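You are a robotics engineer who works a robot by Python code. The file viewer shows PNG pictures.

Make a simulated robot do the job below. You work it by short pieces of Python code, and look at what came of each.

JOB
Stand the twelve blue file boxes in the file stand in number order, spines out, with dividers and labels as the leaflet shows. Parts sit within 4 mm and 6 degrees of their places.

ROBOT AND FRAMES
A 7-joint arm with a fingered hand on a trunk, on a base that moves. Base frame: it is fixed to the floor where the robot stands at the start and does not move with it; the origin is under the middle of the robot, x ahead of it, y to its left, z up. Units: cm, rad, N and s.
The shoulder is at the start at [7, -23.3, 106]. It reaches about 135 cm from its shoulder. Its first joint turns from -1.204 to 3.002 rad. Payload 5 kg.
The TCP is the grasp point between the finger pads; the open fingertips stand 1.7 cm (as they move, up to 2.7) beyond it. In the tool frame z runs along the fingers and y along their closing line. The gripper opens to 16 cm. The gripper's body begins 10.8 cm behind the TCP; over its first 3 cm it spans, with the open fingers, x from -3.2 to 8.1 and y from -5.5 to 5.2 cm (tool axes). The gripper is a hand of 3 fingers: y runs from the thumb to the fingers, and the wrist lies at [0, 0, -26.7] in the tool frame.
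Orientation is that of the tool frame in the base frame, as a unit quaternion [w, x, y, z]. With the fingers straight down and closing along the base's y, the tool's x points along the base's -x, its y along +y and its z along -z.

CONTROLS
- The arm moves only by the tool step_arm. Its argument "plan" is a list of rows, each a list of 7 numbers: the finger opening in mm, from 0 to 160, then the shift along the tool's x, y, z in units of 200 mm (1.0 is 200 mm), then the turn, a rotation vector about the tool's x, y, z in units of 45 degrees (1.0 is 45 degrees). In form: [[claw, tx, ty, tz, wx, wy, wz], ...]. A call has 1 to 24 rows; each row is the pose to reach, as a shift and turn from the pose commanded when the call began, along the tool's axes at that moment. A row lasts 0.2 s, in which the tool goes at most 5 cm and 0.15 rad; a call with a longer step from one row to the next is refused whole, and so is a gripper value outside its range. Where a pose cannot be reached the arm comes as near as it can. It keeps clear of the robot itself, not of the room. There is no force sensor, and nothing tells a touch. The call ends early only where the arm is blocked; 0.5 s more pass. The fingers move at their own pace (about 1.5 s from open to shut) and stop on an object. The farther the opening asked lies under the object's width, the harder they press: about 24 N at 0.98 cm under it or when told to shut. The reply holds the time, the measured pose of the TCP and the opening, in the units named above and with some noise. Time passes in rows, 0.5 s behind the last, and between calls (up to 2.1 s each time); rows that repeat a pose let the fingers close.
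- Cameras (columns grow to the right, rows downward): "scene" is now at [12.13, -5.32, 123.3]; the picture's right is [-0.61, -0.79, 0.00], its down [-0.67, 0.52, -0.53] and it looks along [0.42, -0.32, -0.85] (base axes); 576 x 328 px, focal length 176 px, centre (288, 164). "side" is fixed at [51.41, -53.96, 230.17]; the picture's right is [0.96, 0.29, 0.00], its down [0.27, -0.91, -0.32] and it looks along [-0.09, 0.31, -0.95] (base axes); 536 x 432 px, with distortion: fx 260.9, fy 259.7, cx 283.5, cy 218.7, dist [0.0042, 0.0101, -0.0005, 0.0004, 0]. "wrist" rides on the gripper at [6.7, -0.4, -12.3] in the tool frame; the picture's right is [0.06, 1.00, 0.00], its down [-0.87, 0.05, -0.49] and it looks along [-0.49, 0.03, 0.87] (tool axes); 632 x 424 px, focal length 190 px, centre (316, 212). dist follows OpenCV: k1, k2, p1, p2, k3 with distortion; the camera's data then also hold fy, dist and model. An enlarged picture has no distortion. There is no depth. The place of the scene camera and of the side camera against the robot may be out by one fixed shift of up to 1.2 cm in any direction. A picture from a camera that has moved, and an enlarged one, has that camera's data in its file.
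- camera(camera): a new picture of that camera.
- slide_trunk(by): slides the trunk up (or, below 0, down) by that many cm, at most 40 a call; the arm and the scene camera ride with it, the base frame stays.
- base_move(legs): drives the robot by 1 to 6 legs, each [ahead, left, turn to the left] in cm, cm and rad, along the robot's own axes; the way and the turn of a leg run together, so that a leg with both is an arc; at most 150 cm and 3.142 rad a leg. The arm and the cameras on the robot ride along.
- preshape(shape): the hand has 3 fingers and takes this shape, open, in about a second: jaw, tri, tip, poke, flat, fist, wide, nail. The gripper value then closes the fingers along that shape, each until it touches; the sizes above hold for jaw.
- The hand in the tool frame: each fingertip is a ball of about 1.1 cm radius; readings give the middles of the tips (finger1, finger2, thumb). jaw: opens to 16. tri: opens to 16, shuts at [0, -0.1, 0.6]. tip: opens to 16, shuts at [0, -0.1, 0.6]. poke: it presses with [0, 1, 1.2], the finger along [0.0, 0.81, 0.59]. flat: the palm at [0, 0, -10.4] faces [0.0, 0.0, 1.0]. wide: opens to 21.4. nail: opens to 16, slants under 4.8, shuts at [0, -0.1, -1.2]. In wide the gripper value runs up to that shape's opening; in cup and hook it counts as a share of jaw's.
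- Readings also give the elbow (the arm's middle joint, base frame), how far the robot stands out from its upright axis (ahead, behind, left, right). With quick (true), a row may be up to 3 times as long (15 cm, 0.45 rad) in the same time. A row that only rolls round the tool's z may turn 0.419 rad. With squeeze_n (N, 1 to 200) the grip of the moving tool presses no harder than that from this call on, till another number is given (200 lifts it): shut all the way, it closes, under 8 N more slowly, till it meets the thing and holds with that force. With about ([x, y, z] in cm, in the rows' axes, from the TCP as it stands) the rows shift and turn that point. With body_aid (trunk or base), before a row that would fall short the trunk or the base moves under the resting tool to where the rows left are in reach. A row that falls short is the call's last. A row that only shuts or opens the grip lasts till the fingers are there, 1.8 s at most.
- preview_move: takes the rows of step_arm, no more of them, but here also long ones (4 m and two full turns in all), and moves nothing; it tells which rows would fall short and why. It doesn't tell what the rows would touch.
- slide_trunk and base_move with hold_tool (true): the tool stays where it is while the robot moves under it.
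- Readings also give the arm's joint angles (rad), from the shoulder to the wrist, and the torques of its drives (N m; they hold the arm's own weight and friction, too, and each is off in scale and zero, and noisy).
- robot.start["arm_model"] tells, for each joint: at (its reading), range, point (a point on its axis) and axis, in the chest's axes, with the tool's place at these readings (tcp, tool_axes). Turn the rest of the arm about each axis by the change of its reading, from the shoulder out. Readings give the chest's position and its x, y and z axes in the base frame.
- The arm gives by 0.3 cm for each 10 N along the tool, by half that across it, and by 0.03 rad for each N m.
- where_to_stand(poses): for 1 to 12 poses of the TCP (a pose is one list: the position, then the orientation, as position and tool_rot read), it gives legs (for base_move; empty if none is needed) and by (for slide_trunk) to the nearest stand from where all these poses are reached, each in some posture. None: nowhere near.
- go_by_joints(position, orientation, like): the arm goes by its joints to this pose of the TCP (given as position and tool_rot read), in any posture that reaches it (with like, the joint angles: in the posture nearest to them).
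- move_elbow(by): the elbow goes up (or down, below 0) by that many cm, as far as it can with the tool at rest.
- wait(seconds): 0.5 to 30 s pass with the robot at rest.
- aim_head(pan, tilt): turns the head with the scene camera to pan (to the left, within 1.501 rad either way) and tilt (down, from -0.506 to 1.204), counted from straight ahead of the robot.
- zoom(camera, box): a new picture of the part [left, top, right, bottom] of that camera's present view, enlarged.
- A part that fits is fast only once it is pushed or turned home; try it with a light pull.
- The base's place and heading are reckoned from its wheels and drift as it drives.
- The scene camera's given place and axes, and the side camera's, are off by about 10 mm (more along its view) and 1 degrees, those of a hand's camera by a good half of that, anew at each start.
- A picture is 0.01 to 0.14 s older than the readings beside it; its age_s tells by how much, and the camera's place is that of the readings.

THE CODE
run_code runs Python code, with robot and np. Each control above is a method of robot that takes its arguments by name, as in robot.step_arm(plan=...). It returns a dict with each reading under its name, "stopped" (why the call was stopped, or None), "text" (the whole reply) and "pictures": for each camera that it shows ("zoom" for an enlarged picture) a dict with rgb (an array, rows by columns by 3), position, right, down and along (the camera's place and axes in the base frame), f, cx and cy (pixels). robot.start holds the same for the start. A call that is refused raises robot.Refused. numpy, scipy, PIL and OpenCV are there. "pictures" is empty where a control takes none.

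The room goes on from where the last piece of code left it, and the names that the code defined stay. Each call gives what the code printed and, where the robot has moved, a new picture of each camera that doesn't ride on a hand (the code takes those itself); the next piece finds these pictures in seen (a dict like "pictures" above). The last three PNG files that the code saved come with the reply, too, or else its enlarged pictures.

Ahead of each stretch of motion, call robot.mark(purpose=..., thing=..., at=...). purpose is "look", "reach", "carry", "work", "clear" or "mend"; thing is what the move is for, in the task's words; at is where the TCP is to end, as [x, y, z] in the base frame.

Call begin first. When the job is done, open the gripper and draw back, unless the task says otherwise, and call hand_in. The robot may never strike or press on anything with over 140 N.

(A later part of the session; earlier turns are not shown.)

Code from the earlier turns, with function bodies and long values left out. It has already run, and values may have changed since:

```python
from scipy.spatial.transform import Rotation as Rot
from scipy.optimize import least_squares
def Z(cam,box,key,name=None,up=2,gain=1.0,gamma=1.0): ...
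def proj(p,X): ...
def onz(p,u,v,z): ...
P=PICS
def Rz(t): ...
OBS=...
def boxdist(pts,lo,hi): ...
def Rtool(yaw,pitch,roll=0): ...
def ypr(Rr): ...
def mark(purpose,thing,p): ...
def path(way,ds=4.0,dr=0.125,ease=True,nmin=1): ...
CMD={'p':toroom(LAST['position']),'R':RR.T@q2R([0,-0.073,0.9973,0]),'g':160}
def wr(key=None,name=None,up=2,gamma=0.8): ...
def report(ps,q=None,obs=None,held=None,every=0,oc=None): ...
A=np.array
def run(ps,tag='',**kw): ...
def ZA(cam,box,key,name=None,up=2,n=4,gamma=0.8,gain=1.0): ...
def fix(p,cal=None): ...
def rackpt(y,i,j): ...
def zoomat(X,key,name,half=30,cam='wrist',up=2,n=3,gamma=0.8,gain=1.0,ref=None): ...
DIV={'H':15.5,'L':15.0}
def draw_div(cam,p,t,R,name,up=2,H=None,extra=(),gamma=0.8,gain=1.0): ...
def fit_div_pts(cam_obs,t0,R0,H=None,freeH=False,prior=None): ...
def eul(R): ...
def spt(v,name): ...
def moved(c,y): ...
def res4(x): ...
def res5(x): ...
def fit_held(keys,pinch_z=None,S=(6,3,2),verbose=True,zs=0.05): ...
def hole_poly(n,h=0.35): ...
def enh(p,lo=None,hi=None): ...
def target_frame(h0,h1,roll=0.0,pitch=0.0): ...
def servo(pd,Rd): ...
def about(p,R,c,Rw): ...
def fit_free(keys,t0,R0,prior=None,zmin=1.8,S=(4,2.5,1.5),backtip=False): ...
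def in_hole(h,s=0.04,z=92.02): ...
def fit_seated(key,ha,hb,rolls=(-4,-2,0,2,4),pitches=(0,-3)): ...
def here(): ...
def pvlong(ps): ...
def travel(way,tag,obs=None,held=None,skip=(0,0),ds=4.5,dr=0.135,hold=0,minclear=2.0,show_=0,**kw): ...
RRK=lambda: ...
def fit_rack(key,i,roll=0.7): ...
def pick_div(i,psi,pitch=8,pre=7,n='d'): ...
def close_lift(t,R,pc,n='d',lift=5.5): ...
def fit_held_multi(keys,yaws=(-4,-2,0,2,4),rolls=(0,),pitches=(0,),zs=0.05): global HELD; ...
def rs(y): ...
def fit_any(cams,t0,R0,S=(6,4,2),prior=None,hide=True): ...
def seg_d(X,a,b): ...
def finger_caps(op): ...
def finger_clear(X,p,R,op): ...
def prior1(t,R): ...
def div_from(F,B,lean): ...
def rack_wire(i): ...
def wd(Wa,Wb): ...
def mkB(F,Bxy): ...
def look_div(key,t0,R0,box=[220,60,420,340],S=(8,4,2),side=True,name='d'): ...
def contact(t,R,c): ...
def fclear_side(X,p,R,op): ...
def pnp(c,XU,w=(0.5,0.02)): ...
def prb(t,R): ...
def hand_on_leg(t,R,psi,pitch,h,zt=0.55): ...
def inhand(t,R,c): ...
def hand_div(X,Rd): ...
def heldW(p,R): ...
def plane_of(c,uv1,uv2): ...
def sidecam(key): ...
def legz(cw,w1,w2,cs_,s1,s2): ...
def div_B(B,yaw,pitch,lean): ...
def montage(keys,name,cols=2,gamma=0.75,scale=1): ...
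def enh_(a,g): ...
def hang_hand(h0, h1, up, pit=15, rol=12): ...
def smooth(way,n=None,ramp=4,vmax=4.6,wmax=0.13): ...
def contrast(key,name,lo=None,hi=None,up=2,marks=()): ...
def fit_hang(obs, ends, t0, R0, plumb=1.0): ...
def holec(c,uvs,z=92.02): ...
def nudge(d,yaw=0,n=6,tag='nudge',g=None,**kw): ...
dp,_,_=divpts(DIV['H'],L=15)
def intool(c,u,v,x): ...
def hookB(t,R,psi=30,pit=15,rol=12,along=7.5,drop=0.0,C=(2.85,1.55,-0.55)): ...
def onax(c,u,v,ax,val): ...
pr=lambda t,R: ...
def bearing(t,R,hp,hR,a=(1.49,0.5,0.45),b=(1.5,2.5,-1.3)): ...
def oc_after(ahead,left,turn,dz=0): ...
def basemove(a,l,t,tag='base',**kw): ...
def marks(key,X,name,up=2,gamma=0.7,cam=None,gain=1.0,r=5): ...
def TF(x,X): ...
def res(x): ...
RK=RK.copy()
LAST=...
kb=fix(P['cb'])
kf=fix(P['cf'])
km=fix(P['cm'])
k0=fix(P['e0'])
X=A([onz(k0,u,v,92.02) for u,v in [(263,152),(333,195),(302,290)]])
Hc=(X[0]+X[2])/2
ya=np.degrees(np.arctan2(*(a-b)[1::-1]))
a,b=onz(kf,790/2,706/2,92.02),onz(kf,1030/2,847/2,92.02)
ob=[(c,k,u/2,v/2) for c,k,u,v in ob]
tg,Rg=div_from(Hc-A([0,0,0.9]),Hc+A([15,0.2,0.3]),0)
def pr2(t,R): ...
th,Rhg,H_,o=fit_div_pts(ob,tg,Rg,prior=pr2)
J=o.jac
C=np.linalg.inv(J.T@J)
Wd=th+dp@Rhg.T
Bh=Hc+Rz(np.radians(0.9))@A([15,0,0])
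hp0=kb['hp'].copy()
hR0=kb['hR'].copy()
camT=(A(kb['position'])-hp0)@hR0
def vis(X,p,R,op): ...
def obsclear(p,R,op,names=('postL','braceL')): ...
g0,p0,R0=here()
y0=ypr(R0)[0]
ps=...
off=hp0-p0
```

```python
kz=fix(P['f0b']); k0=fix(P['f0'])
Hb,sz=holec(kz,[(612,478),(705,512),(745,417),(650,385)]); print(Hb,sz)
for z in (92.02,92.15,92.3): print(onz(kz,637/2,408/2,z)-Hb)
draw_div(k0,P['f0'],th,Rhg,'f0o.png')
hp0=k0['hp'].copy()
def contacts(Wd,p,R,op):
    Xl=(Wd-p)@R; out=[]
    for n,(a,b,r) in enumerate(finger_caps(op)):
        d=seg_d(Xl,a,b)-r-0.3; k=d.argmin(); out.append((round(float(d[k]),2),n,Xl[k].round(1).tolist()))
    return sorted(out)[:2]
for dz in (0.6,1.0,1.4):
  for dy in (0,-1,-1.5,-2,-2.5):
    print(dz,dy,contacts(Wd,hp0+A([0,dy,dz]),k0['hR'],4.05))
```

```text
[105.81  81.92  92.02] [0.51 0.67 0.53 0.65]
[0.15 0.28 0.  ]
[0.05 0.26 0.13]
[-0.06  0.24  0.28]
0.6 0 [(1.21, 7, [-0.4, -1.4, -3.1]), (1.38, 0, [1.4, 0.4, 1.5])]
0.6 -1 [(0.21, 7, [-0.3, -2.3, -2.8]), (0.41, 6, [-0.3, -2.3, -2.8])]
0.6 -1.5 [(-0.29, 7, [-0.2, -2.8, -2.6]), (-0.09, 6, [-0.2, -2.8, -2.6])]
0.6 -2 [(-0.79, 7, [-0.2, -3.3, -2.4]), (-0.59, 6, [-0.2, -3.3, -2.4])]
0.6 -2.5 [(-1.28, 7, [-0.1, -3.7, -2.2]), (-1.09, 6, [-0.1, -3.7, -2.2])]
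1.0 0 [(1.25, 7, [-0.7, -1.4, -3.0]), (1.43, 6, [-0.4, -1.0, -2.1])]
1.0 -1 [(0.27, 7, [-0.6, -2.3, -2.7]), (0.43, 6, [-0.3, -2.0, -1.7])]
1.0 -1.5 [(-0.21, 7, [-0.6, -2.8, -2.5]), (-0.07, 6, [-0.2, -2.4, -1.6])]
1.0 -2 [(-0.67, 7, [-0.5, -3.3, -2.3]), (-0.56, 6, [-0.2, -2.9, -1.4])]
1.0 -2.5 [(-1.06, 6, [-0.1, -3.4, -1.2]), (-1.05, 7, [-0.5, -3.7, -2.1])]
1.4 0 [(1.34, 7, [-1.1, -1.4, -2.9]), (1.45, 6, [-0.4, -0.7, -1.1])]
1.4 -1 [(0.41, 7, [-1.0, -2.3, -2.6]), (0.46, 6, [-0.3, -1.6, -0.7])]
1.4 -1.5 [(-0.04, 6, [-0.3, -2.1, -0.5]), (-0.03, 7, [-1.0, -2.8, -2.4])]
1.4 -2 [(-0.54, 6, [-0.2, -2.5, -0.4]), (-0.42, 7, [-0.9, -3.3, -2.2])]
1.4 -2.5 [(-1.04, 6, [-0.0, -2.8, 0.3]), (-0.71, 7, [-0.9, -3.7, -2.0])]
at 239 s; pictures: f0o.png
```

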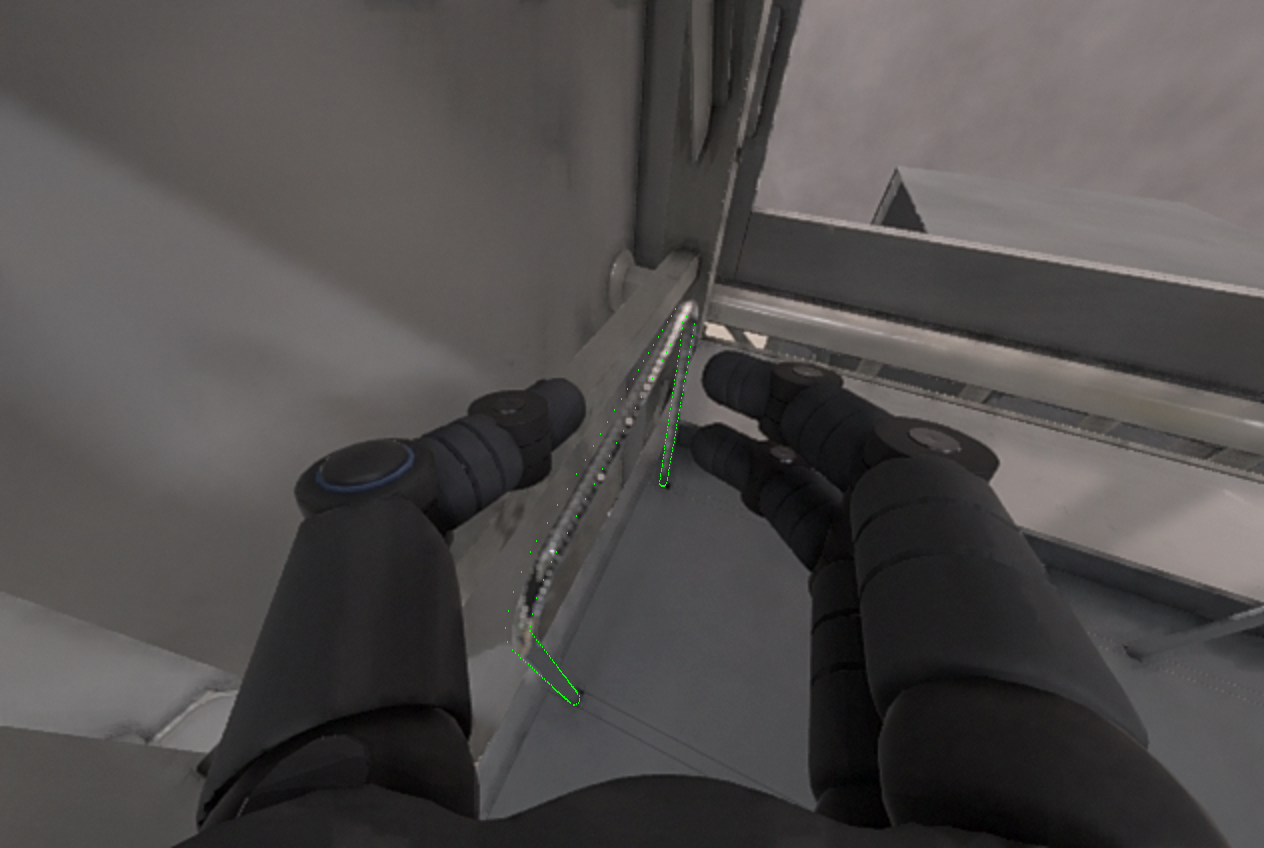

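```python
g0,p0,R0=here(); pA=p0.copy()
ps=[(42,p0+A([0,dy,dz]),R0) for dy,dz in [(-0.3,0.6),(-0.8,1.2),(-1.2,1.4),(-1.45,1.4),(-1.65,1.4),(-1.85,1.4)]]
run(ps,'nudge')
wr('f1'); zoomat(Hb,'f1b',None,half=14,n=2,gamma=0.6); montage(['f1','f1b'],'f1.png',2,gamma=0.6)
```

```text
nudge t 240.8 stop None room [ 97.21  80.05 108.37] ypr [21.84 15.3  -0.06] open 4.05 q [ 1.33 -0.1   0.74  1.1   0.5  -0.73  0.52] el [26. 67. 95.] zc 105.98
   model [ 1.33 -0.1   0.75  1.07  0.48 -0.71  0.53]
at 241 s; pictures: scene, side, f1.png
```

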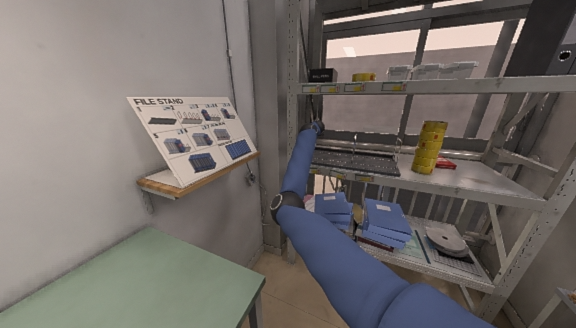

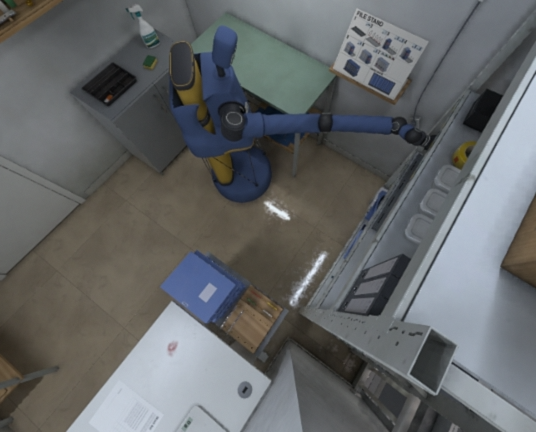

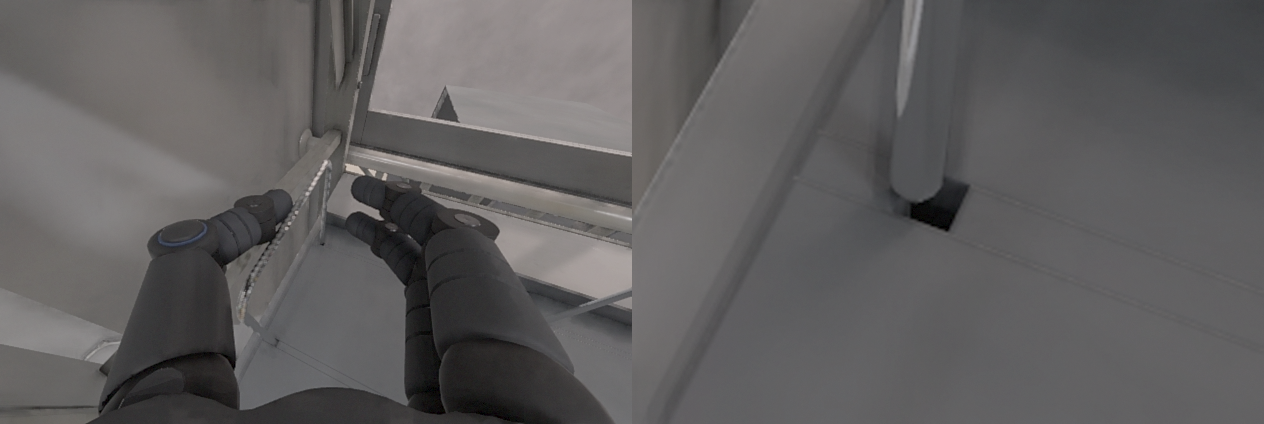

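```python
k1=fix(P['f1']); print(k1['hp']-hp0, contacts(Wd,k1['hp'],k1['hR'],4.05))
ZA('wrist',[210,150,390,350],'f1z',None,n=2); draw_div(fix(P['f1z']),P['f1z'],th,Rhg,'f1z.png',gamma=0.6)
```

```text
[-0.12 -1.6   1.56] [(-0.13, 6, [-0.2, -1.9, 0.1]), (-0.01, 7, [-1.1, -2.9, -2.2])]
at 241 s; pictures: f1z.png
```

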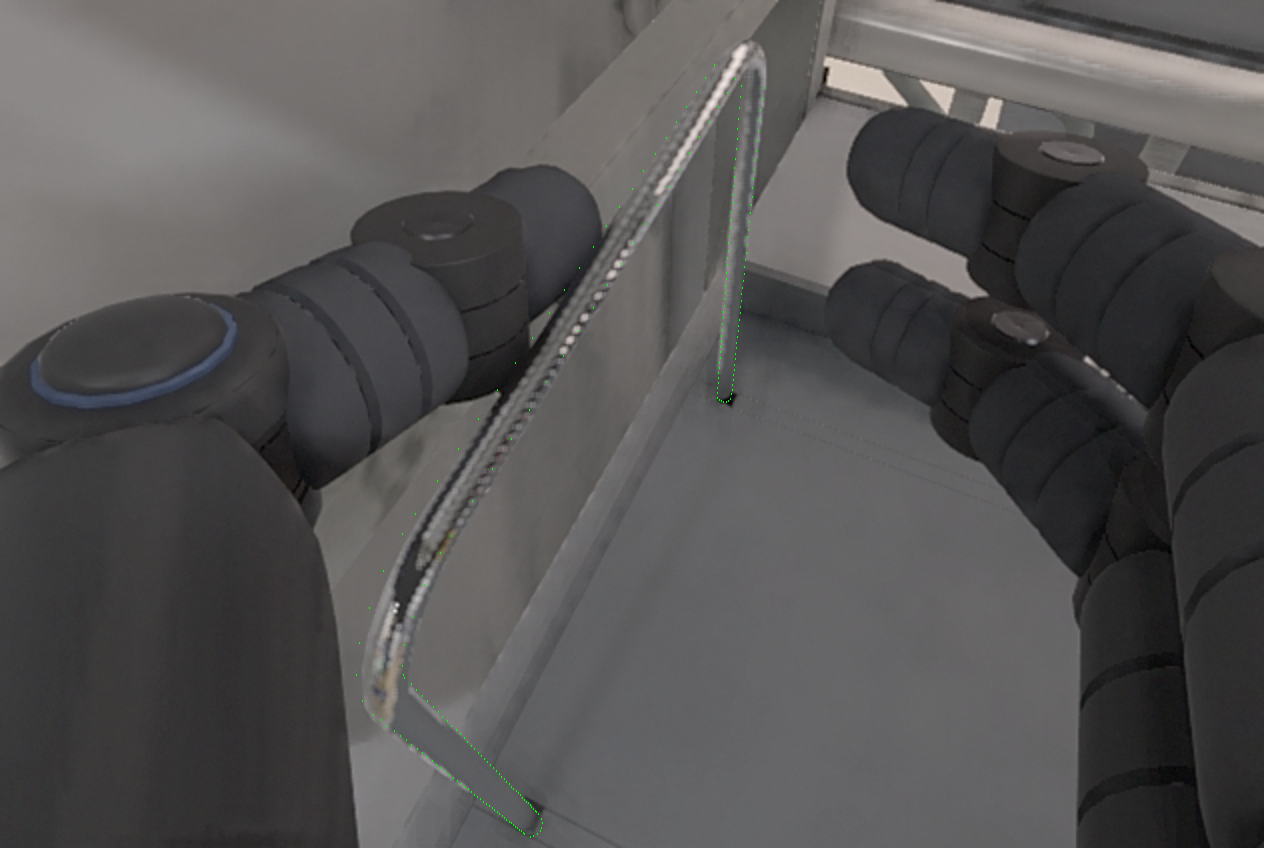

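```python
nudge([0,-0.6,-0.1],0,5,'nudge')
ZA('wrist',[210,150,390,350],'f1z',None,n=2); zoomat(Hb,'f1b',None,half=14,n=2,gamma=0.6); montage(['f1z','f1b'],'f1.png',2,gamma=0.6)
```

```text
nudge t 242.1 stop None room [ 97.26  79.45 108.19] ypr [21.93 15.3   0.04] open 4.05 q [ 1.33 -0.1   0.74  1.1   0.5  -0.73  0.52] el [26. 67. 95.] zc 105.98
   model [ 1.33 -0.1   0.75  1.09  0.48 -0.72  0.53]
at 242 s; pictures: scene, side, f1.png
```

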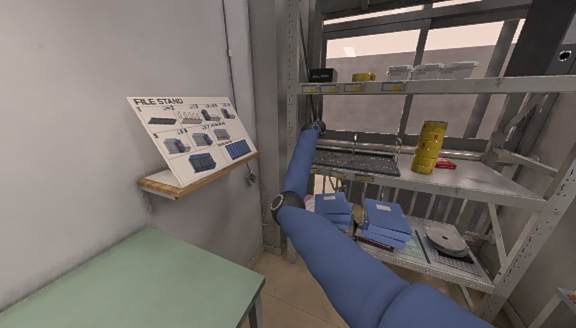

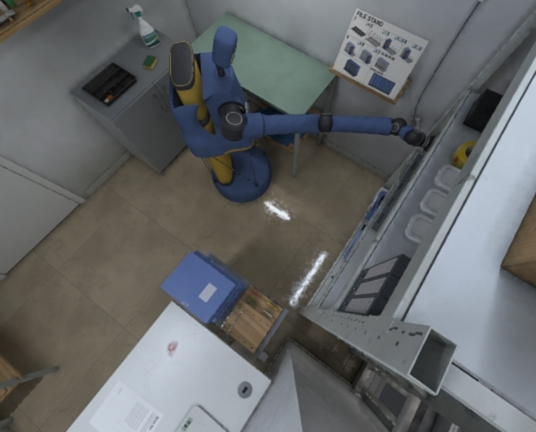

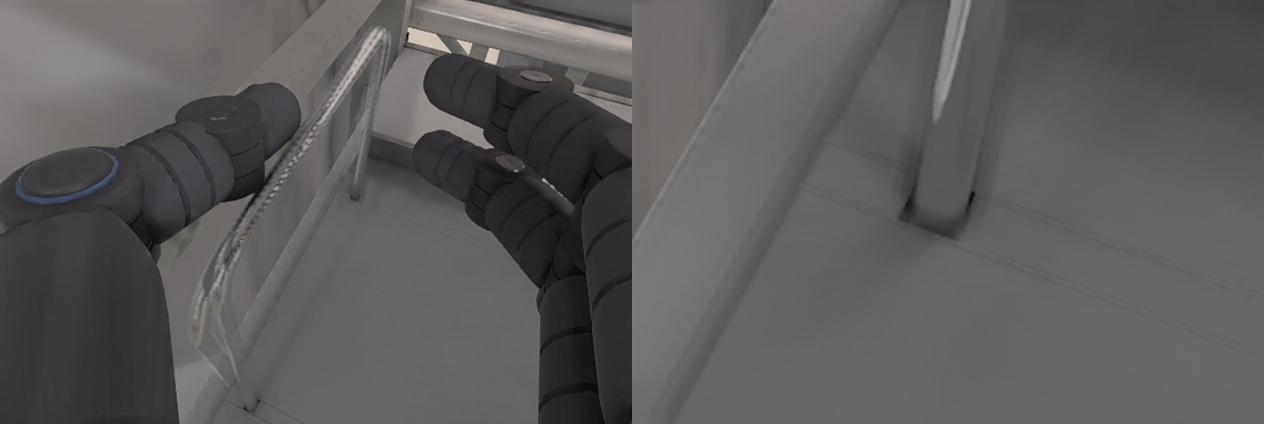

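```python
ZA('wrist',[210,150,390,365],'f2z',None,n=1);ZA('wrist',[210,150,390,365],'f2z',None,n=2); k2=fix(P['f2z'])
t1,R1=div_from(A([90.82,81.85,90.95]),A([105.81,82.0,90.95]),2.5); draw_div(k2,P['f2z'],t1,R1,'f2z.png',gamma=0.6)
zoomat(Hb,'f1b','f1b.png',half=14,n=2,gamma=0.6)
```

```text
at 242 s; pictures: f2z.png, f1b.png
```

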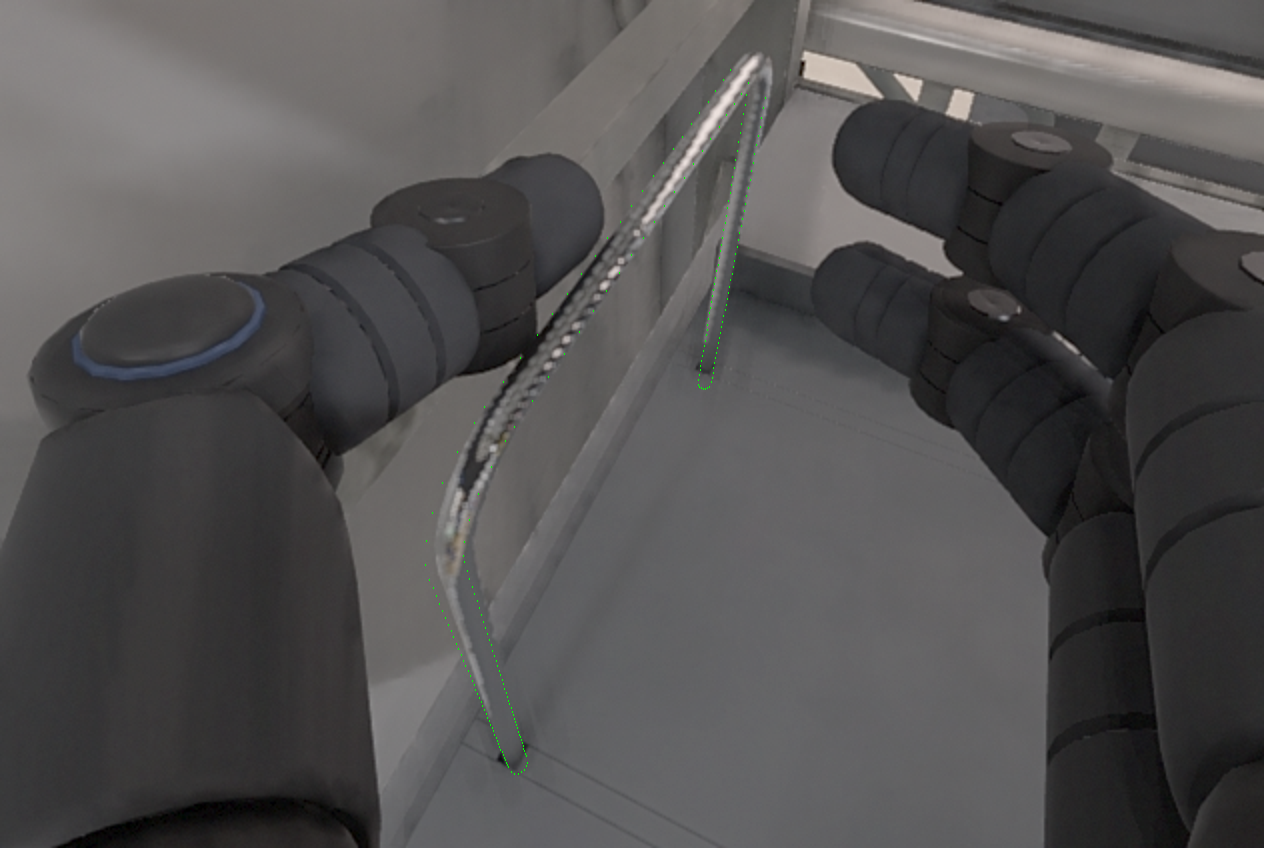

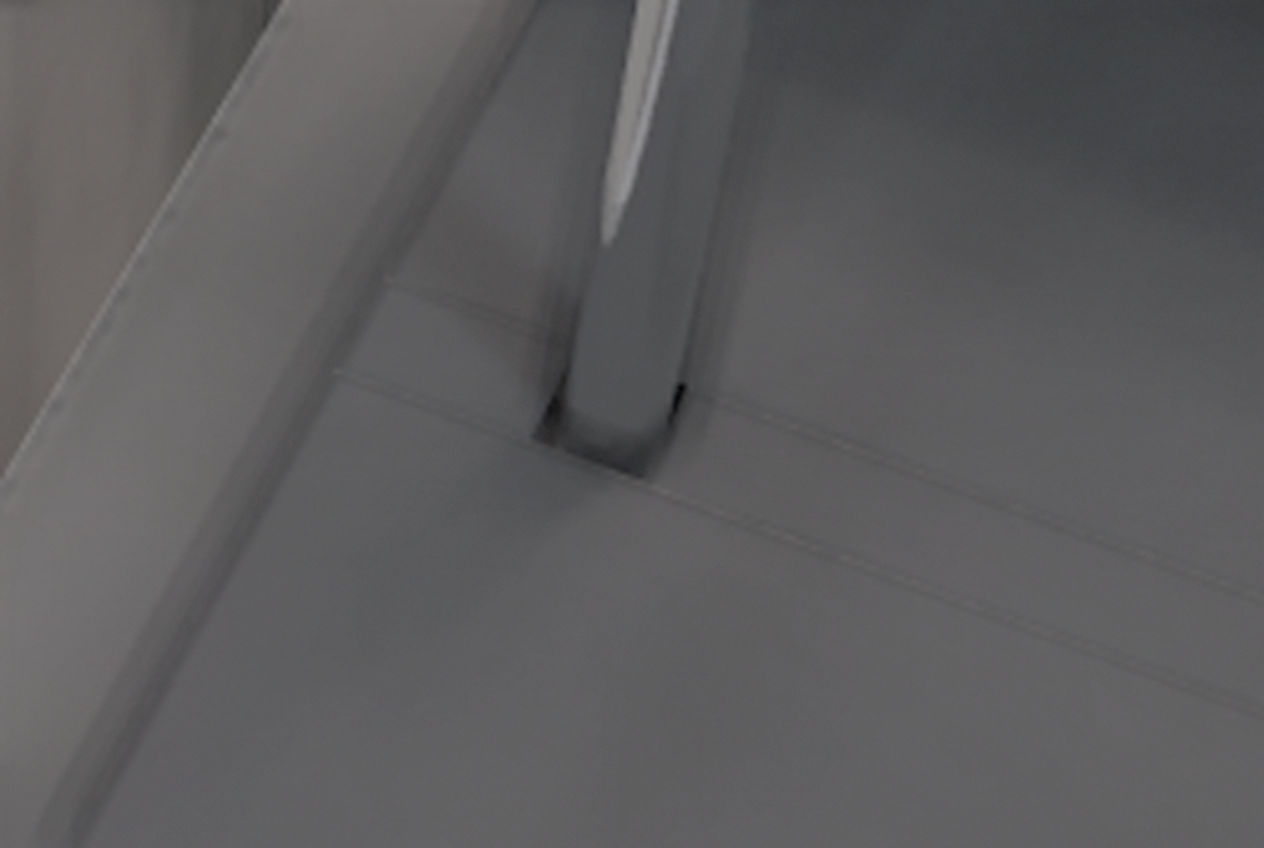

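```python
W1=t1+dp@R1.T
OBS['d1']=([90.4,80.7,91],[106.2,82.3,108.2])
TH_A=A([0,-0.40,0.35]); TH_B=A([0,-1.85,-1.7])
def skew(o,d,a,b):
    e=b-a; M=A([[d@d,-d@e],[d@e,-e@e]]); s=np.linalg.solve(M,[(a-o)@d,(a-o)@e]); return s[0],s[1],o+d*s[0]-(a+e*s[1])
def bearA(t,R,hp,hR):
    """drop the bar on the thumb: (place along the bar of the contact, share along the link, gap)"""
    o=t+R@A([0,0,DIV['H']]); d=R[:,0]; a=hp+hR@TH_A; b=hp+hR@TH_B
    s,u,v=skew(o,d,a,b); n=v/np.linalg.norm(v); n=n if n[2]>0 else -n; gap=(v@n-1.35)/n[2]
    s,u,v=skew(o-A([0,0,gap]),d,a,b); return s,u,gap
def hookA(t,R,psi=-23,pit=15,rol=10,along=7.5,u0=0.35,drop=0.8):
    yaw=np.degrees(np.arctan2(R[1,0],R[0,0])); Rh=Rtool(yaw+psi,pit,rol); p=t+R@A([along,0,DIV['H']-2])
    o=least_squares(lambda x:A(bearA(t,R,p+x,Rh))-[along,u0,drop],np.zeros(3)); return p+o.x,Rh
tr={i:div_from(rackpt(RK,i,0)-A([0,0,2.5]),rackpt(RK,i,1)-A([0,0,2.5]),0) for i in (0,1)}
Wr={i:tr[i][0]+dp@tr[i][1].T for i in (0,1)}
for psi in (-20,-23,-26):
  for rol in (0,6,12):
    p,R=hookA(*tr[1],psi=psi,rol=rol); print(psi,rol,p.round(1),'own',contacts(Wr[1],p,R,-1.4),'nb',round(finger_clear(Wr[0],p,R,-1.4)-0.3,2))
```

```text
-20 0 [ 50.9 -58.   71.8] own [(0.19, 0, [2.2, -0.8, -0.3]), (0.52, 5, [-1.6, 2.0, -7.1])] nb 0.4
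-20 6 [ 51.  -58.   71.7] own [(0.27, 5, [-1.6, 2.2, -7.0]), (0.28, 0, [2.2, -0.9, -0.2])] nb 0.32
-20 12 [ 51.1 -58.   71.7] own [(-0.02, 5, [-1.6, 2.6, -6.9]), (0.37, 0, [2.2, -1.1, -0.2])] nb 0.38
-23 0 [ 50.9 -58.   71.8] own [(0.19, 5, [-1.6, 2.3, -7.0]), (0.23, 0, [2.2, -0.8, -0.3])] nb 0.7
-23 6 [ 51.  -58.   71.7] own [(-0.05, 5, [-1.5, 2.6, -6.8]), (0.32, 0, [2.2, -1.0, -0.2])] nb 0.63
-23 12 [ 51.1 -58.   71.7] own [(-0.33, 5, [-1.8, 3.0, -6.6]), (0.19, 4, [-2.2, 3.0, -6.5])] nb 0.7
-26 0 [ 50.8 -57.9  71.8] own [(-0.12, 5, [-1.5, 2.7, -6.8]), (0.26, 0, [2.2, -0.9, -0.3])] nb 0.99
-26 6 [ 50.9 -57.9  71.7] own [(-0.35, 5, [-1.5, 2.9, -6.7]), (0.18, 4, [-1.8, 3.0, -6.6])] nb 0.96
-26 12 [ 51.1 -57.9  71.7] own [(-0.64, 5, [-1.7, 3.3, -6.4]), (-0.18, 4, [-2.1, 3.3, -6.3])] nb 1.03
at 242 s; pictures: none, as the robot has not moved
```

```python
def thread_plan(t,R,Wown,nbclear,pf,Rf,xs,ops,rol=3):
    out=[]; yaw=np.degrees(np.arctan2(R[1,0],R[0,0])); ex=R[:,0]; ey=np.cross([0,0,1.],ex); xf=(pf-t)@ex
    for x,op in zip(xs,ops):
        best=None
        for psi in np.arange(-40,-19,1.5):
            Rh=Rtool(yaw+psi,15,rol)
            for y in np.arange(-1.5,1.51,0.15):
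                p=pf+ex*(x-xf)+ey*y
                a=finger_clear(Wown,p,Rh,op)-0.3; b=nbclear(p,Rh,op); s=min(a,b)-0.004*abs(psi+21)
                if best is None or s>best[0]: best=(s,psi,y,a,b,p,Rh)
        out.append(best); print(x,op,'psi',best[1],'y',round(best[2],2),'own',round(best[3],2),'nb',round(best[4],2))
    return out
pf,Rf=hookA(*tr[1],psi=-21,rol=3)
o=thread_plan(*tr[1],Wr[1],lambda p,R,op:finger_clear(Wr[0],p,R,op)-0.3,pf,Rf,[-3,-1.5,0,1.5,3,4.5,4.5,6,6,7.5],[2.6,2.6,2.6,2.6,2.6,2.6,1.0,1.0,-1.4,-1.4])
```

```text
-3 2.6 psi -20.5 y 1.5 own 1.97 nb 3.0
-1.5 2.6 psi -32.5 y 1.5 own 1.24 nb 2.48
0 2.6 psi -35.5 y 0.45 own 0.96 nb 0.99
1.5 2.6 psi -28.0 y 0.6 own 0.73 nb 0.75
3 2.6 psi -38.5 y 0.3 own 0.73 nb 0.78
4.5 2.6 psi -20.5 y 1.35 own 0.62 nb 0.67
4.5 1.0 psi -25.0 y 0.45 own 0.62 nb 0.61
6 1.0 psi -20.5 y 0.75 own 0.59 nb 0.58
6 -1.4 psi -25.0 y -0.3 own 0.52 nb 0.61
7.5 -1.4 psi -22.0 y -0.15 own 0.3 nb 0.4
at 242 s; pictures: none, as the robot has not moved
```

```python
g0,p0,R0=here(); off=k2['hp']-p0
outw=[(g0,p0,R0),(42,p0+A([-0.5,0.3,2.0]),R0),(40,p0+A([-5,-2.0,3.6]),Rtool(22,15,0)),(34,p0+A([-14,-8,3.6]),Rtool(14,15,0))]
pre=A([51.6,-44.8,pf[2]+0.2]); Rpre=Rtool(-116,15,3)
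way=outw+[(30,A([73,45,106]),Rtool(-15,15,0)),(26,A([64,8,95]),Rtool(-55,15,0)),(26,A([56,-26,79]),Rtool(-100,15,2)),(26,pre,Rpre)]
ps=path(way,4.6,0.135)
qe=report(ps,every=3)
print([round(finger_clear(W1,p+off,R,4.0)-0.3,2) for g,p,R in ps[:7]],[round(obsclear(p+off,R,4.0),1) for g,p,R in ps[:7]])
```

```text
rows 34 q_end [0.77 0.72 1.46 1.05 1.21 0.33 1.17] minmarg [1.62 0.2  1.11 0.45 0.22 1.16 1.83] err 0.016 body 7.2 arm 8.3 mid hand 0.3 d1 [0, 1]
    [ 97.  80. 110.] [22. 15.  0.] [ 1.35 -0.1   0.73  1.09  0.51 -0.73  0.52] [27. 67. 96.]
    [ 85.  73. 112.] [16. 15.  0.] [ 1.21 -0.2   0.57  1.48  0.81 -0.85  0.35] [21. 70. 89.]
    [ 78.  62. 111.] [ 3. 15.  0.] [ 1.12 -0.2   0.47  1.72  1.1  -0.76  0.19] [19. 69. 85.]
    [ 74.  50. 107.] [-10.  15.   0.] [ 1.03 -0.17  0.47  1.89  1.21 -0.65  0.12] [19. 66. 80.]
    [ 71.  37. 104.] [-23.  15.   0.] [ 0.97 -0.13  0.51  2.    1.25 -0.53  0.11] [20. 63. 77.]
    [ 68.  25. 100.] [-37.  15.   0.] [ 0.91 -0.06  0.6   2.06  1.24 -0.42  0.15] [21. 60. 74.]
    [65. 12. 96.] [-50.  15.   0.] [ 0.86  0.02  0.71  2.06  1.21 -0.34  0.24] [23. 54. 71.]
    [62.  0. 92.] [-65.  15.   0.] [ 0.8   0.11  0.84  1.98  1.2  -0.22  0.4 ] [25. 49. 69.]
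    [ 59. -12.  86.] [-81.  15.   1.] [ 0.76  0.22  0.99  1.83  1.2  -0.08  0.61] [27. 42. 68.]
    [ 57. -24.  80.] [-97.  15.   2.] [0.76 0.37 1.16 1.59 1.22 0.08 0.82] [31. 35. 70.]
    [ 54. -36.  75.] [-108.   15.    3.] [0.77 0.55 1.32 1.32 1.21 0.2  1.02] [34. 26. 73.]
    [ 52. -45.  72.] [-116.   15.    3.] [0.77 0.72 1.46 1.05 1.21 0.33 1.17] [36. 17. 78.]
[np.float64(1.69), np.float64(2.66), np.float64(4.45), np.float64(7.77), np.float64(11.51), np.float64(15.17), np.float64(18.91)] [np.float64(3.1), np.float64(2.4), np.float64(4.2), np.float64(6.4), np.float64(9.9), np.float64(13.7), np.float64(17.5)]
at 242 s; pictures: none, as the robot has not moved
```

```python
mark('clear','divider',ps[3][1]); 
ok=run(ps[:24],'out') if False else None
mark('reach','divider',pre)
run(ps,'to rack')
wr('g0'); k=fix(P['g0']); draw_div(k,P['g0'],*tr[1],'g0.png',extra=[Wr[0]])
ZA('scene',[298,135,410,180],'g0s','g0s.png',gamma=0.6)
```

```text
to rack t 248.1 stop None room [59.83 -7.72 88.02] ypr [-76.    14.81   0.81] open 2.69 q [ 0.78  0.17  0.94  1.91  1.19 -0.12  0.51] el [26. 45. 69.] zc 105.58
to rack t 250.6 stop None room [ 51.2  -44.64  72.14] ypr [-116.25   14.86    2.84] open 2.69 q [0.81 0.7  1.48 1.1  1.16 0.36 1.12] el [37. 18. 78.] zc 105.8
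   model [0.77 0.72 1.46 1.05 1.21 0.33 1.17]
at 251 s; pictures: scene, side, g0.png, g0s.png
```

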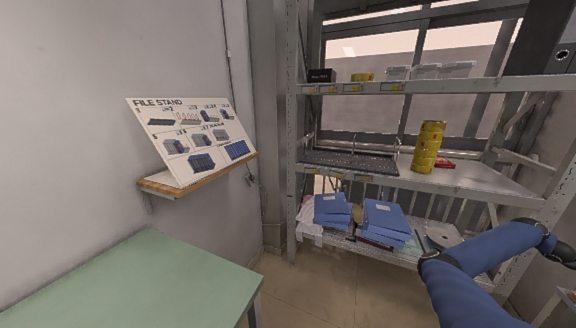

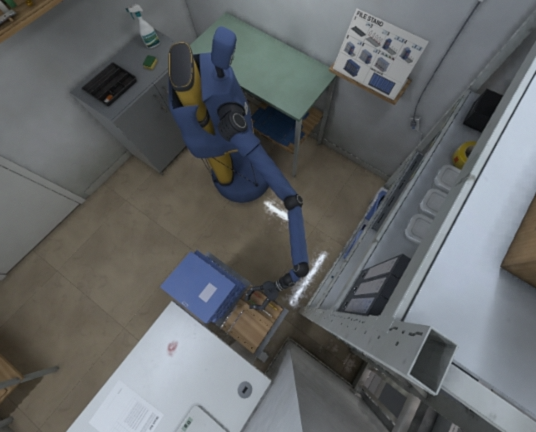

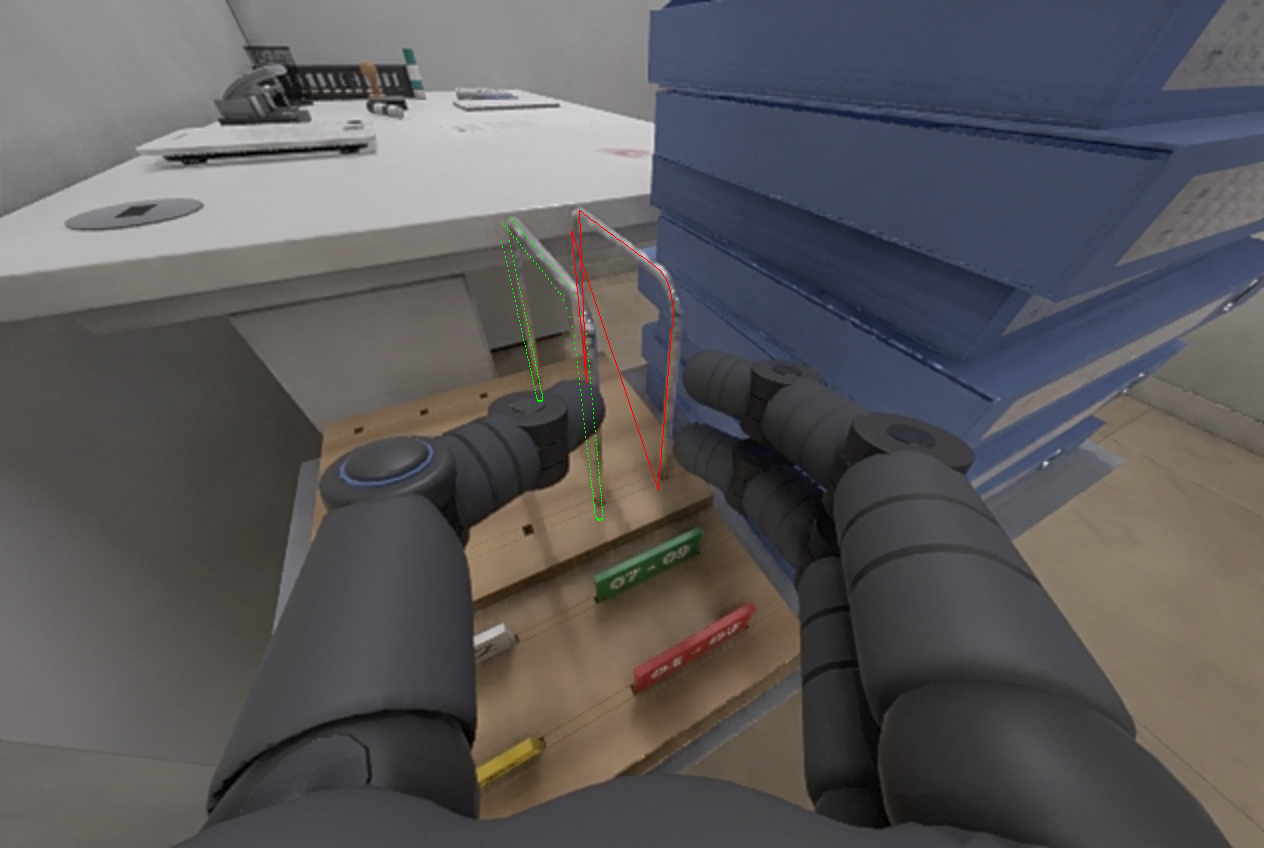

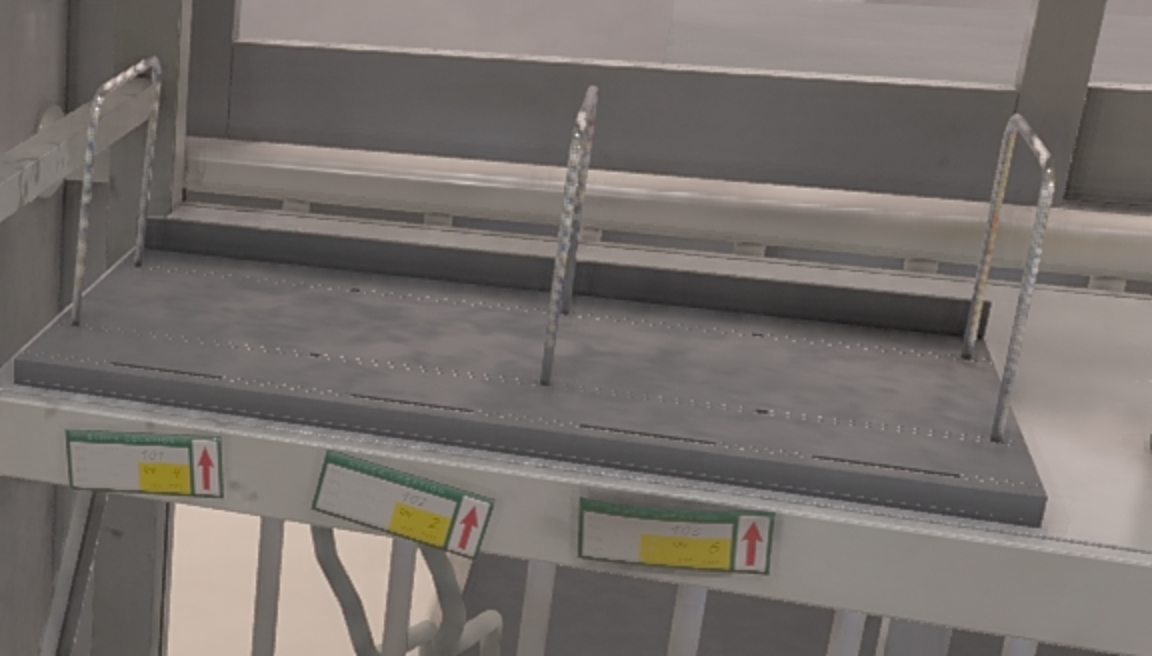

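```python
ZA('wrist',[165,95,400,275],'g1',None,n=3)
print(marks('g1',[rackpt(RK,i,j) for i,j in [(0,0),(1,0),(2,0),(2,1),(3,1),(4,1)]],'g1.png'))
Z('side',[215,275,305,348],'g1s','g1s.png')
```

```text
[(855.7, 660.9), (707.6, 720.4), (540.1, 787.6), (435.2, 477.6), (295.2, 516.4), (140.7, 559.3)]
at 251 s; pictures: g1.png, g1s.png
```

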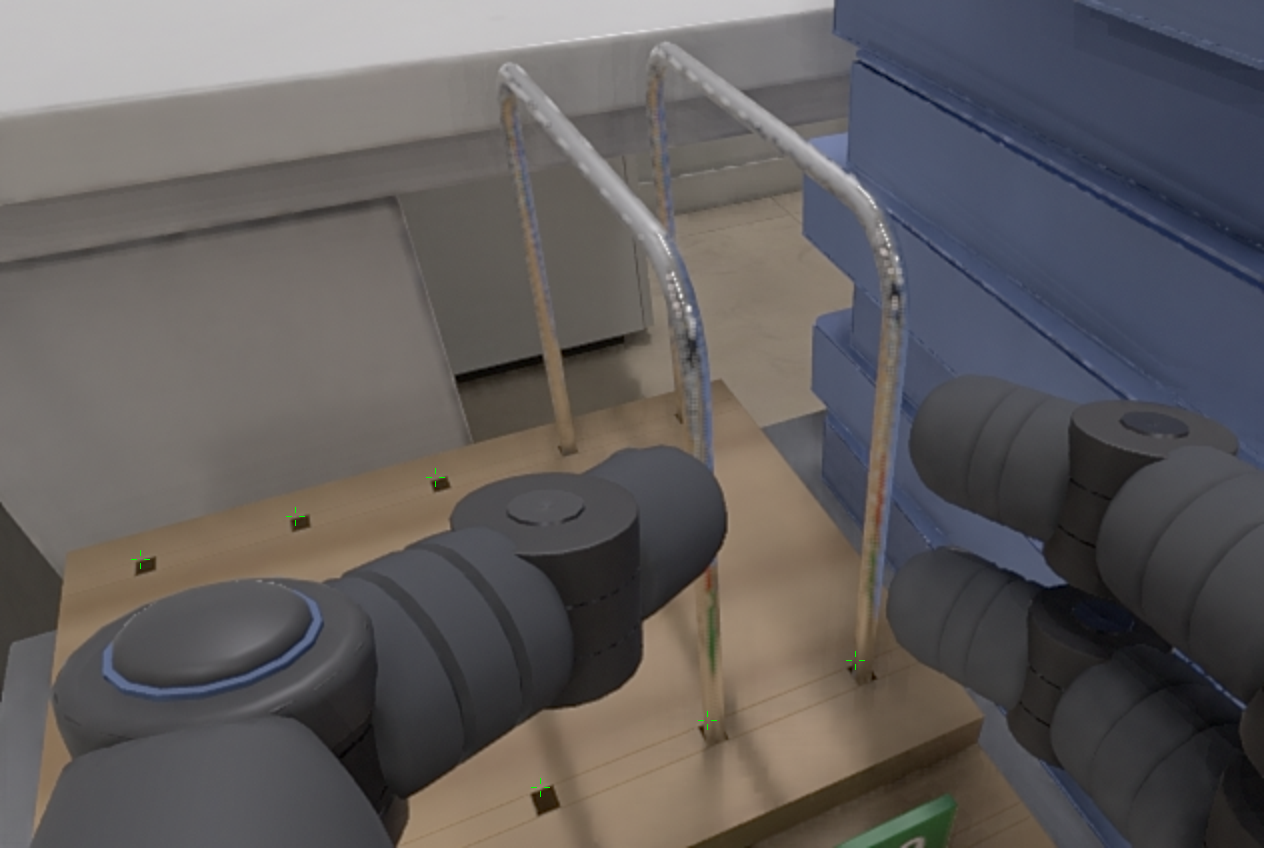

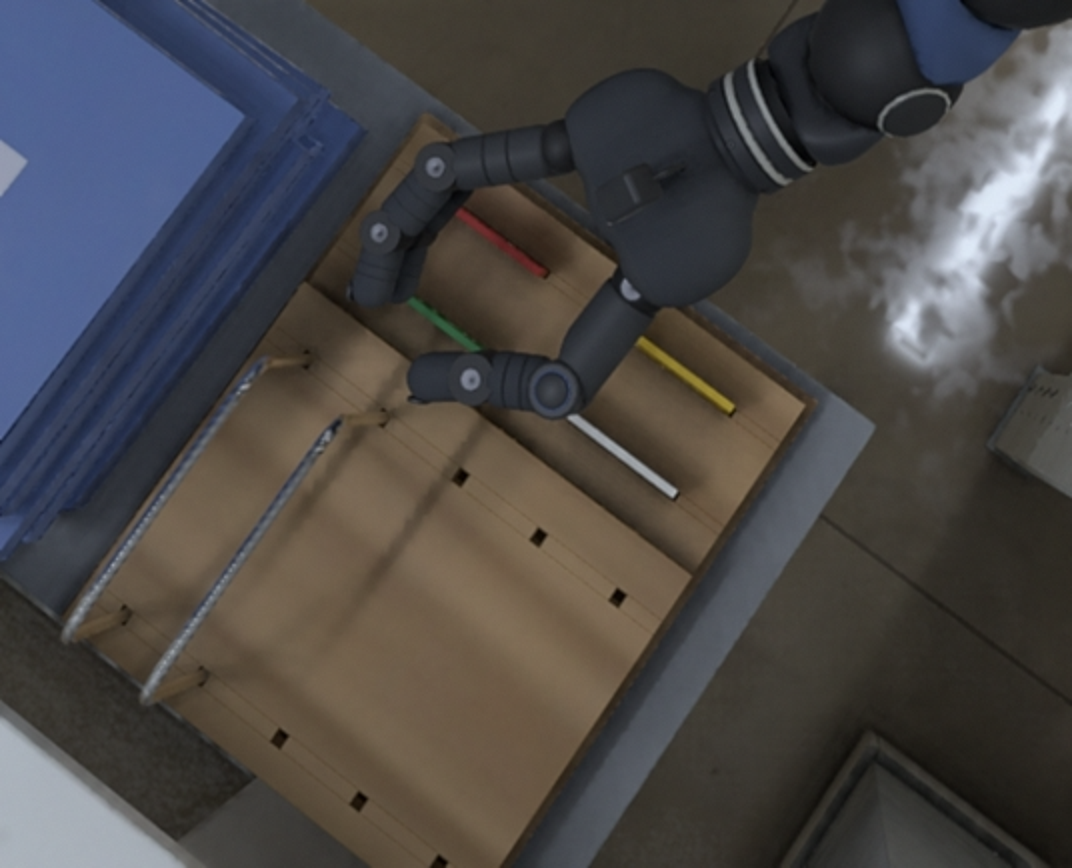

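```python
kg=fix(P['g1'])
XU=[(rackpt(RK,0,0),(862,674)),(rackpt(RK,1,0),(713,734)),(rackpt(RK,2,0),(545,800)),(rackpt(RK,2,1),(440,484)),(rackpt(RK,3,1),(300,523)),(rackpt(RK,4,1),(145,566)),(rackpt(RK,1,1),(568,449))]
def shiftfit(c,XU,wt=0.6,wr_=0.004):
    """small rigid shift of the model (about its centroid) that fits the picture"""
    X0=np.mean([X for X,uv in XU],0)
    def T(x,X): return X0+Rot.from_rotvec(x[3:]).as_matrix()@(A(X)-X0)+x[:3]
    def res(x): return np.r_[np.concatenate([proj(c,T(x,X))[0]*2-A(uv) for X,uv in XU])/1.5,x[:3]/wt,x[3:]/A([wr_,wr_,2*wr_])]
    o=least_squares(res,np.zeros(6)); print('shift',o.x[:3].round(2),np.degrees(o.x[3:]).round(2),'res',np.abs(o.fun[:-6]).max().round(1)); return lambda X:T(o.x,X)
T=shiftfit(kg,XU)
def fit_in_holes(ob,F,B,depth):
    t0,R0_=div_from(F-A([0,0,depth]),B-A([0,0,depth]),0)
    def pr(t,R):
        out=[]
        for x,Hh in ((0,F),(15,B)):
            X=t+R@A([x,0,0]); s=(Hh[2]-X[2])/R[2,2]; out+=list((X+R[:,2]*s-Hh)[:2]/0.06)+[(X[2]-Hh[2]+depth)/0.15]
        return out
    t,R,H_,o=fit_div_pts([(c,k,u/2,v/2) for c,k,u,v in ob],t0,R0_,prior=pr); print(t.round(2),eul(R),np.abs(o.fun).max().round(1)); return t,R
tr[1]=fit_in_holes([(kg,0,699,420),(kg,0,709,620),(kg,0,712,700),(kg,2,560,130),(kg,2,640,217),(kg,3,518,160),(kg,3,547,330),(kg,3,563,420)],T(rackpt(RK,1,0)),T(rackpt(RK,1,1)),2.45)
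tr[0]=fit_in_holes([(kg,0,889,380),(kg,0,876,530),(kg,0,866,640),(kg,2,720,93),(kg,2,820,167),(kg,3,657,130),(kg,3,666,220)],T(rackpt(RK,0,0)),T(rackpt(RK,0,1)),2.45)
Wr={i:tr[i][0]+dp@tr[i][1].T for i in (0,1)}
pf,Rf=hookA(*tr[1],psi=-21.5,rol=3); print(pf,kg['hp'],CMD['p'])
o=thread_plan(*tr[1],Wr[1],lambda p,R,op:finger_clear(Wr[0],p,R,op)-0.3,pf,Rf,[-1.5,0,1.5,3,4.5,4.5,6,6,7.5],[2.6,2.6,2.6,2.6,2.6,1.0,1.0,-1.4,-1.4])
```

```text
shift [-0.06  0.36 -0.12] [-0.11 -0.06 -0.35] res 0.6
[ 51.44 -50.09  57.17] [-89.34   0.58   1.93] 1.6
[ 46.35 -50.15  57.21] [-89.5    0.25  -0.11] 0.7
[ 50.37 -57.74  71.54] [ 51.26 -44.54  72.19] [ 51.6  -44.8   71.98]
-1.5 2.6 psi -20.5 y 1.2 own 1.18 nb 1.41
0 2.6 psi -40.0 y 0.75 own 0.85 nb 0.87
1.5 2.6 psi -34.0 y 0.75 own 0.57 nb 0.57
3 2.6 psi -38.5 y 0.6 own 0.56 nb 0.54
4.5 2.6 psi -22.0 y 1.5 own 0.47 nb 0.4
4.5 1.0 psi -23.5 y 0.9 own 0.4 nb 0.46
6 1.0 psi -23.5 y 0.9 own 0.37 nb 0.47
6 -1.4 psi -26.5 y -0.15 own 0.43 nb 0.37
7.5 -1.4 psi -22.0 y 0.15 own 0.12 nb 0.16
at 251 s; pictures: none, as the robot has not moved
```

```python
def thread_rows(t,R,pf,spec,rol=3,off=(0,0,0)):
    yaw=np.degrees(np.arctan2(R[1,0],R[0,0])); ex=R[:,0].copy(); ex[2]=0; ey=np.cross([0,0,1.],ex); xf=(pf-t)@ex
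    return [(g,pf+ex*((xf if x is None else x)-xf)+ey*y+A(off),Rtool(yaw+psi,15,rol)) for x,y,psi,g in spec]
spec=[(-4.2,1.1,-27,26),(-2.4,1.05,-28,26),(-0.8,0.9,-29,26),(0.6,0.85,-29,26),(2.0,0.9,-28,26),(3.4,1.05,-25.5,22),(4.8,0.9,-24,8),(6.0,0.45,-23.5,0),(7.0,0.15,-22.5,0),(None,0.1,-22,0)]
ps=thread_rows(*tr[1],pf,spec)
for (g,p,R) in ps: print(p.round(1),g,[(round(finger_clear(Wr[1],p,R,op)-0.3,2),round(finger_clear(Wr[0],p,R,op)-0.3,2)) for op in ((2.6,) if g==26 else (1.2,0,-1.4))])
ps=thread_rows(*tr[1],pf,spec,off=(0.2,-0.1,-0.1))
```

```text
[ 51.3 -45.9  71.5] 26 [(np.float64(2.14), np.float64(3.69))]
[ 51.3 -47.7  71.5] 26 [(np.float64(1.0), np.float64(2.2))]
[ 51.2 -49.3  71.5] 26 [(np.float64(0.77), np.float64(1.08))]
[ 51.1 -50.7  71.5] 26 [(np.float64(0.61), np.float64(0.65))]
[ 51.2 -52.1  71.5] 26 [(np.float64(0.64), np.float64(0.46))]
[ 51.4 -53.5  71.5] 22 [(np.float64(0.24), np.float64(0.62)), (np.float64(-0.22), np.float64(1.07)), (np.float64(-0.74), np.float64(1.57))]
[ 51.2 -54.9  71.5] 8 [(np.float64(0.43), np.float64(0.42)), (np.float64(0.03), np.float64(0.82)), (np.float64(-0.42), np.float64(1.26))]
[ 50.8 -56.1  71.5] 0 [(np.float64(0.88), np.float64(-0.04)), (np.float64(0.48), np.float64(0.31)), (np.float64(-0.06), np.float64(0.71))]
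[ 50.5 -57.1  71.5] 0 [(np.float64(0.87), np.float64(-0.42)), (np.float64(0.66), np.float64(-0.1)), (np.float64(0.15), np.float64(0.25))]
[ 50.5 -57.7  71.5] 0 [(np.float64(0.57), np.float64(-0.52)), (np.float64(0.39), np.float64(-0.21)), (np.float64(0.16), np.float64(0.11))]
at 251 s; pictures: none, as the robot has not moved
```

```python
spec=[(-4.2,1.1,-27,26),(-2.4,1.05,-28,26),(-0.8,0.9,-29,26),(0.6,0.85,-29,26),(2.0,0.9,-28,26),(3.4,1.05,-25.5,24),(4.7,0.9,-24,14),(5.6,0.5,-24,0),(5.6,0.5,-24,0),(6.6,0.2,-23,0),(None,0.1,-22,0)]
ps=thread_rows(*tr[1],pf,spec,off=(0.15,-0.1,-0.1))
mark('reach','divider',pf)
run(ps,'thread')
print(LAST['fingertips'])
wr('g2'); wr('g2'); k=fix(P['g2']); draw_div(k,P['g2'],*tr[1],'g2.png',extra=[Wr[0]])
ZA('wrist',[240,130,400,300],'g2z','g2z.png',gamma=0.7,n=2)
Z('side',[215,285,275,345],'g1s','g1s.png')
```

```text
thread t 253.2 stop None room [ 50.01 -57.81  71.79] ypr [-111.6    14.94    2.64] open 0.01 q [0.69 0.88 1.6  0.92 1.03 0.28 1.12] el [35.  8. 80.] zc 105.92
   model [0.7  0.88 1.61 0.89 1.02 0.3  1.13]
[[1.46, 0.73, 0.58], [-1.46, 0.89, 0.58], [-0.03, -0.87, 0.41]]
at 253 s; pictures: scene, side, g2.png, g2z.png, g1s.png
```

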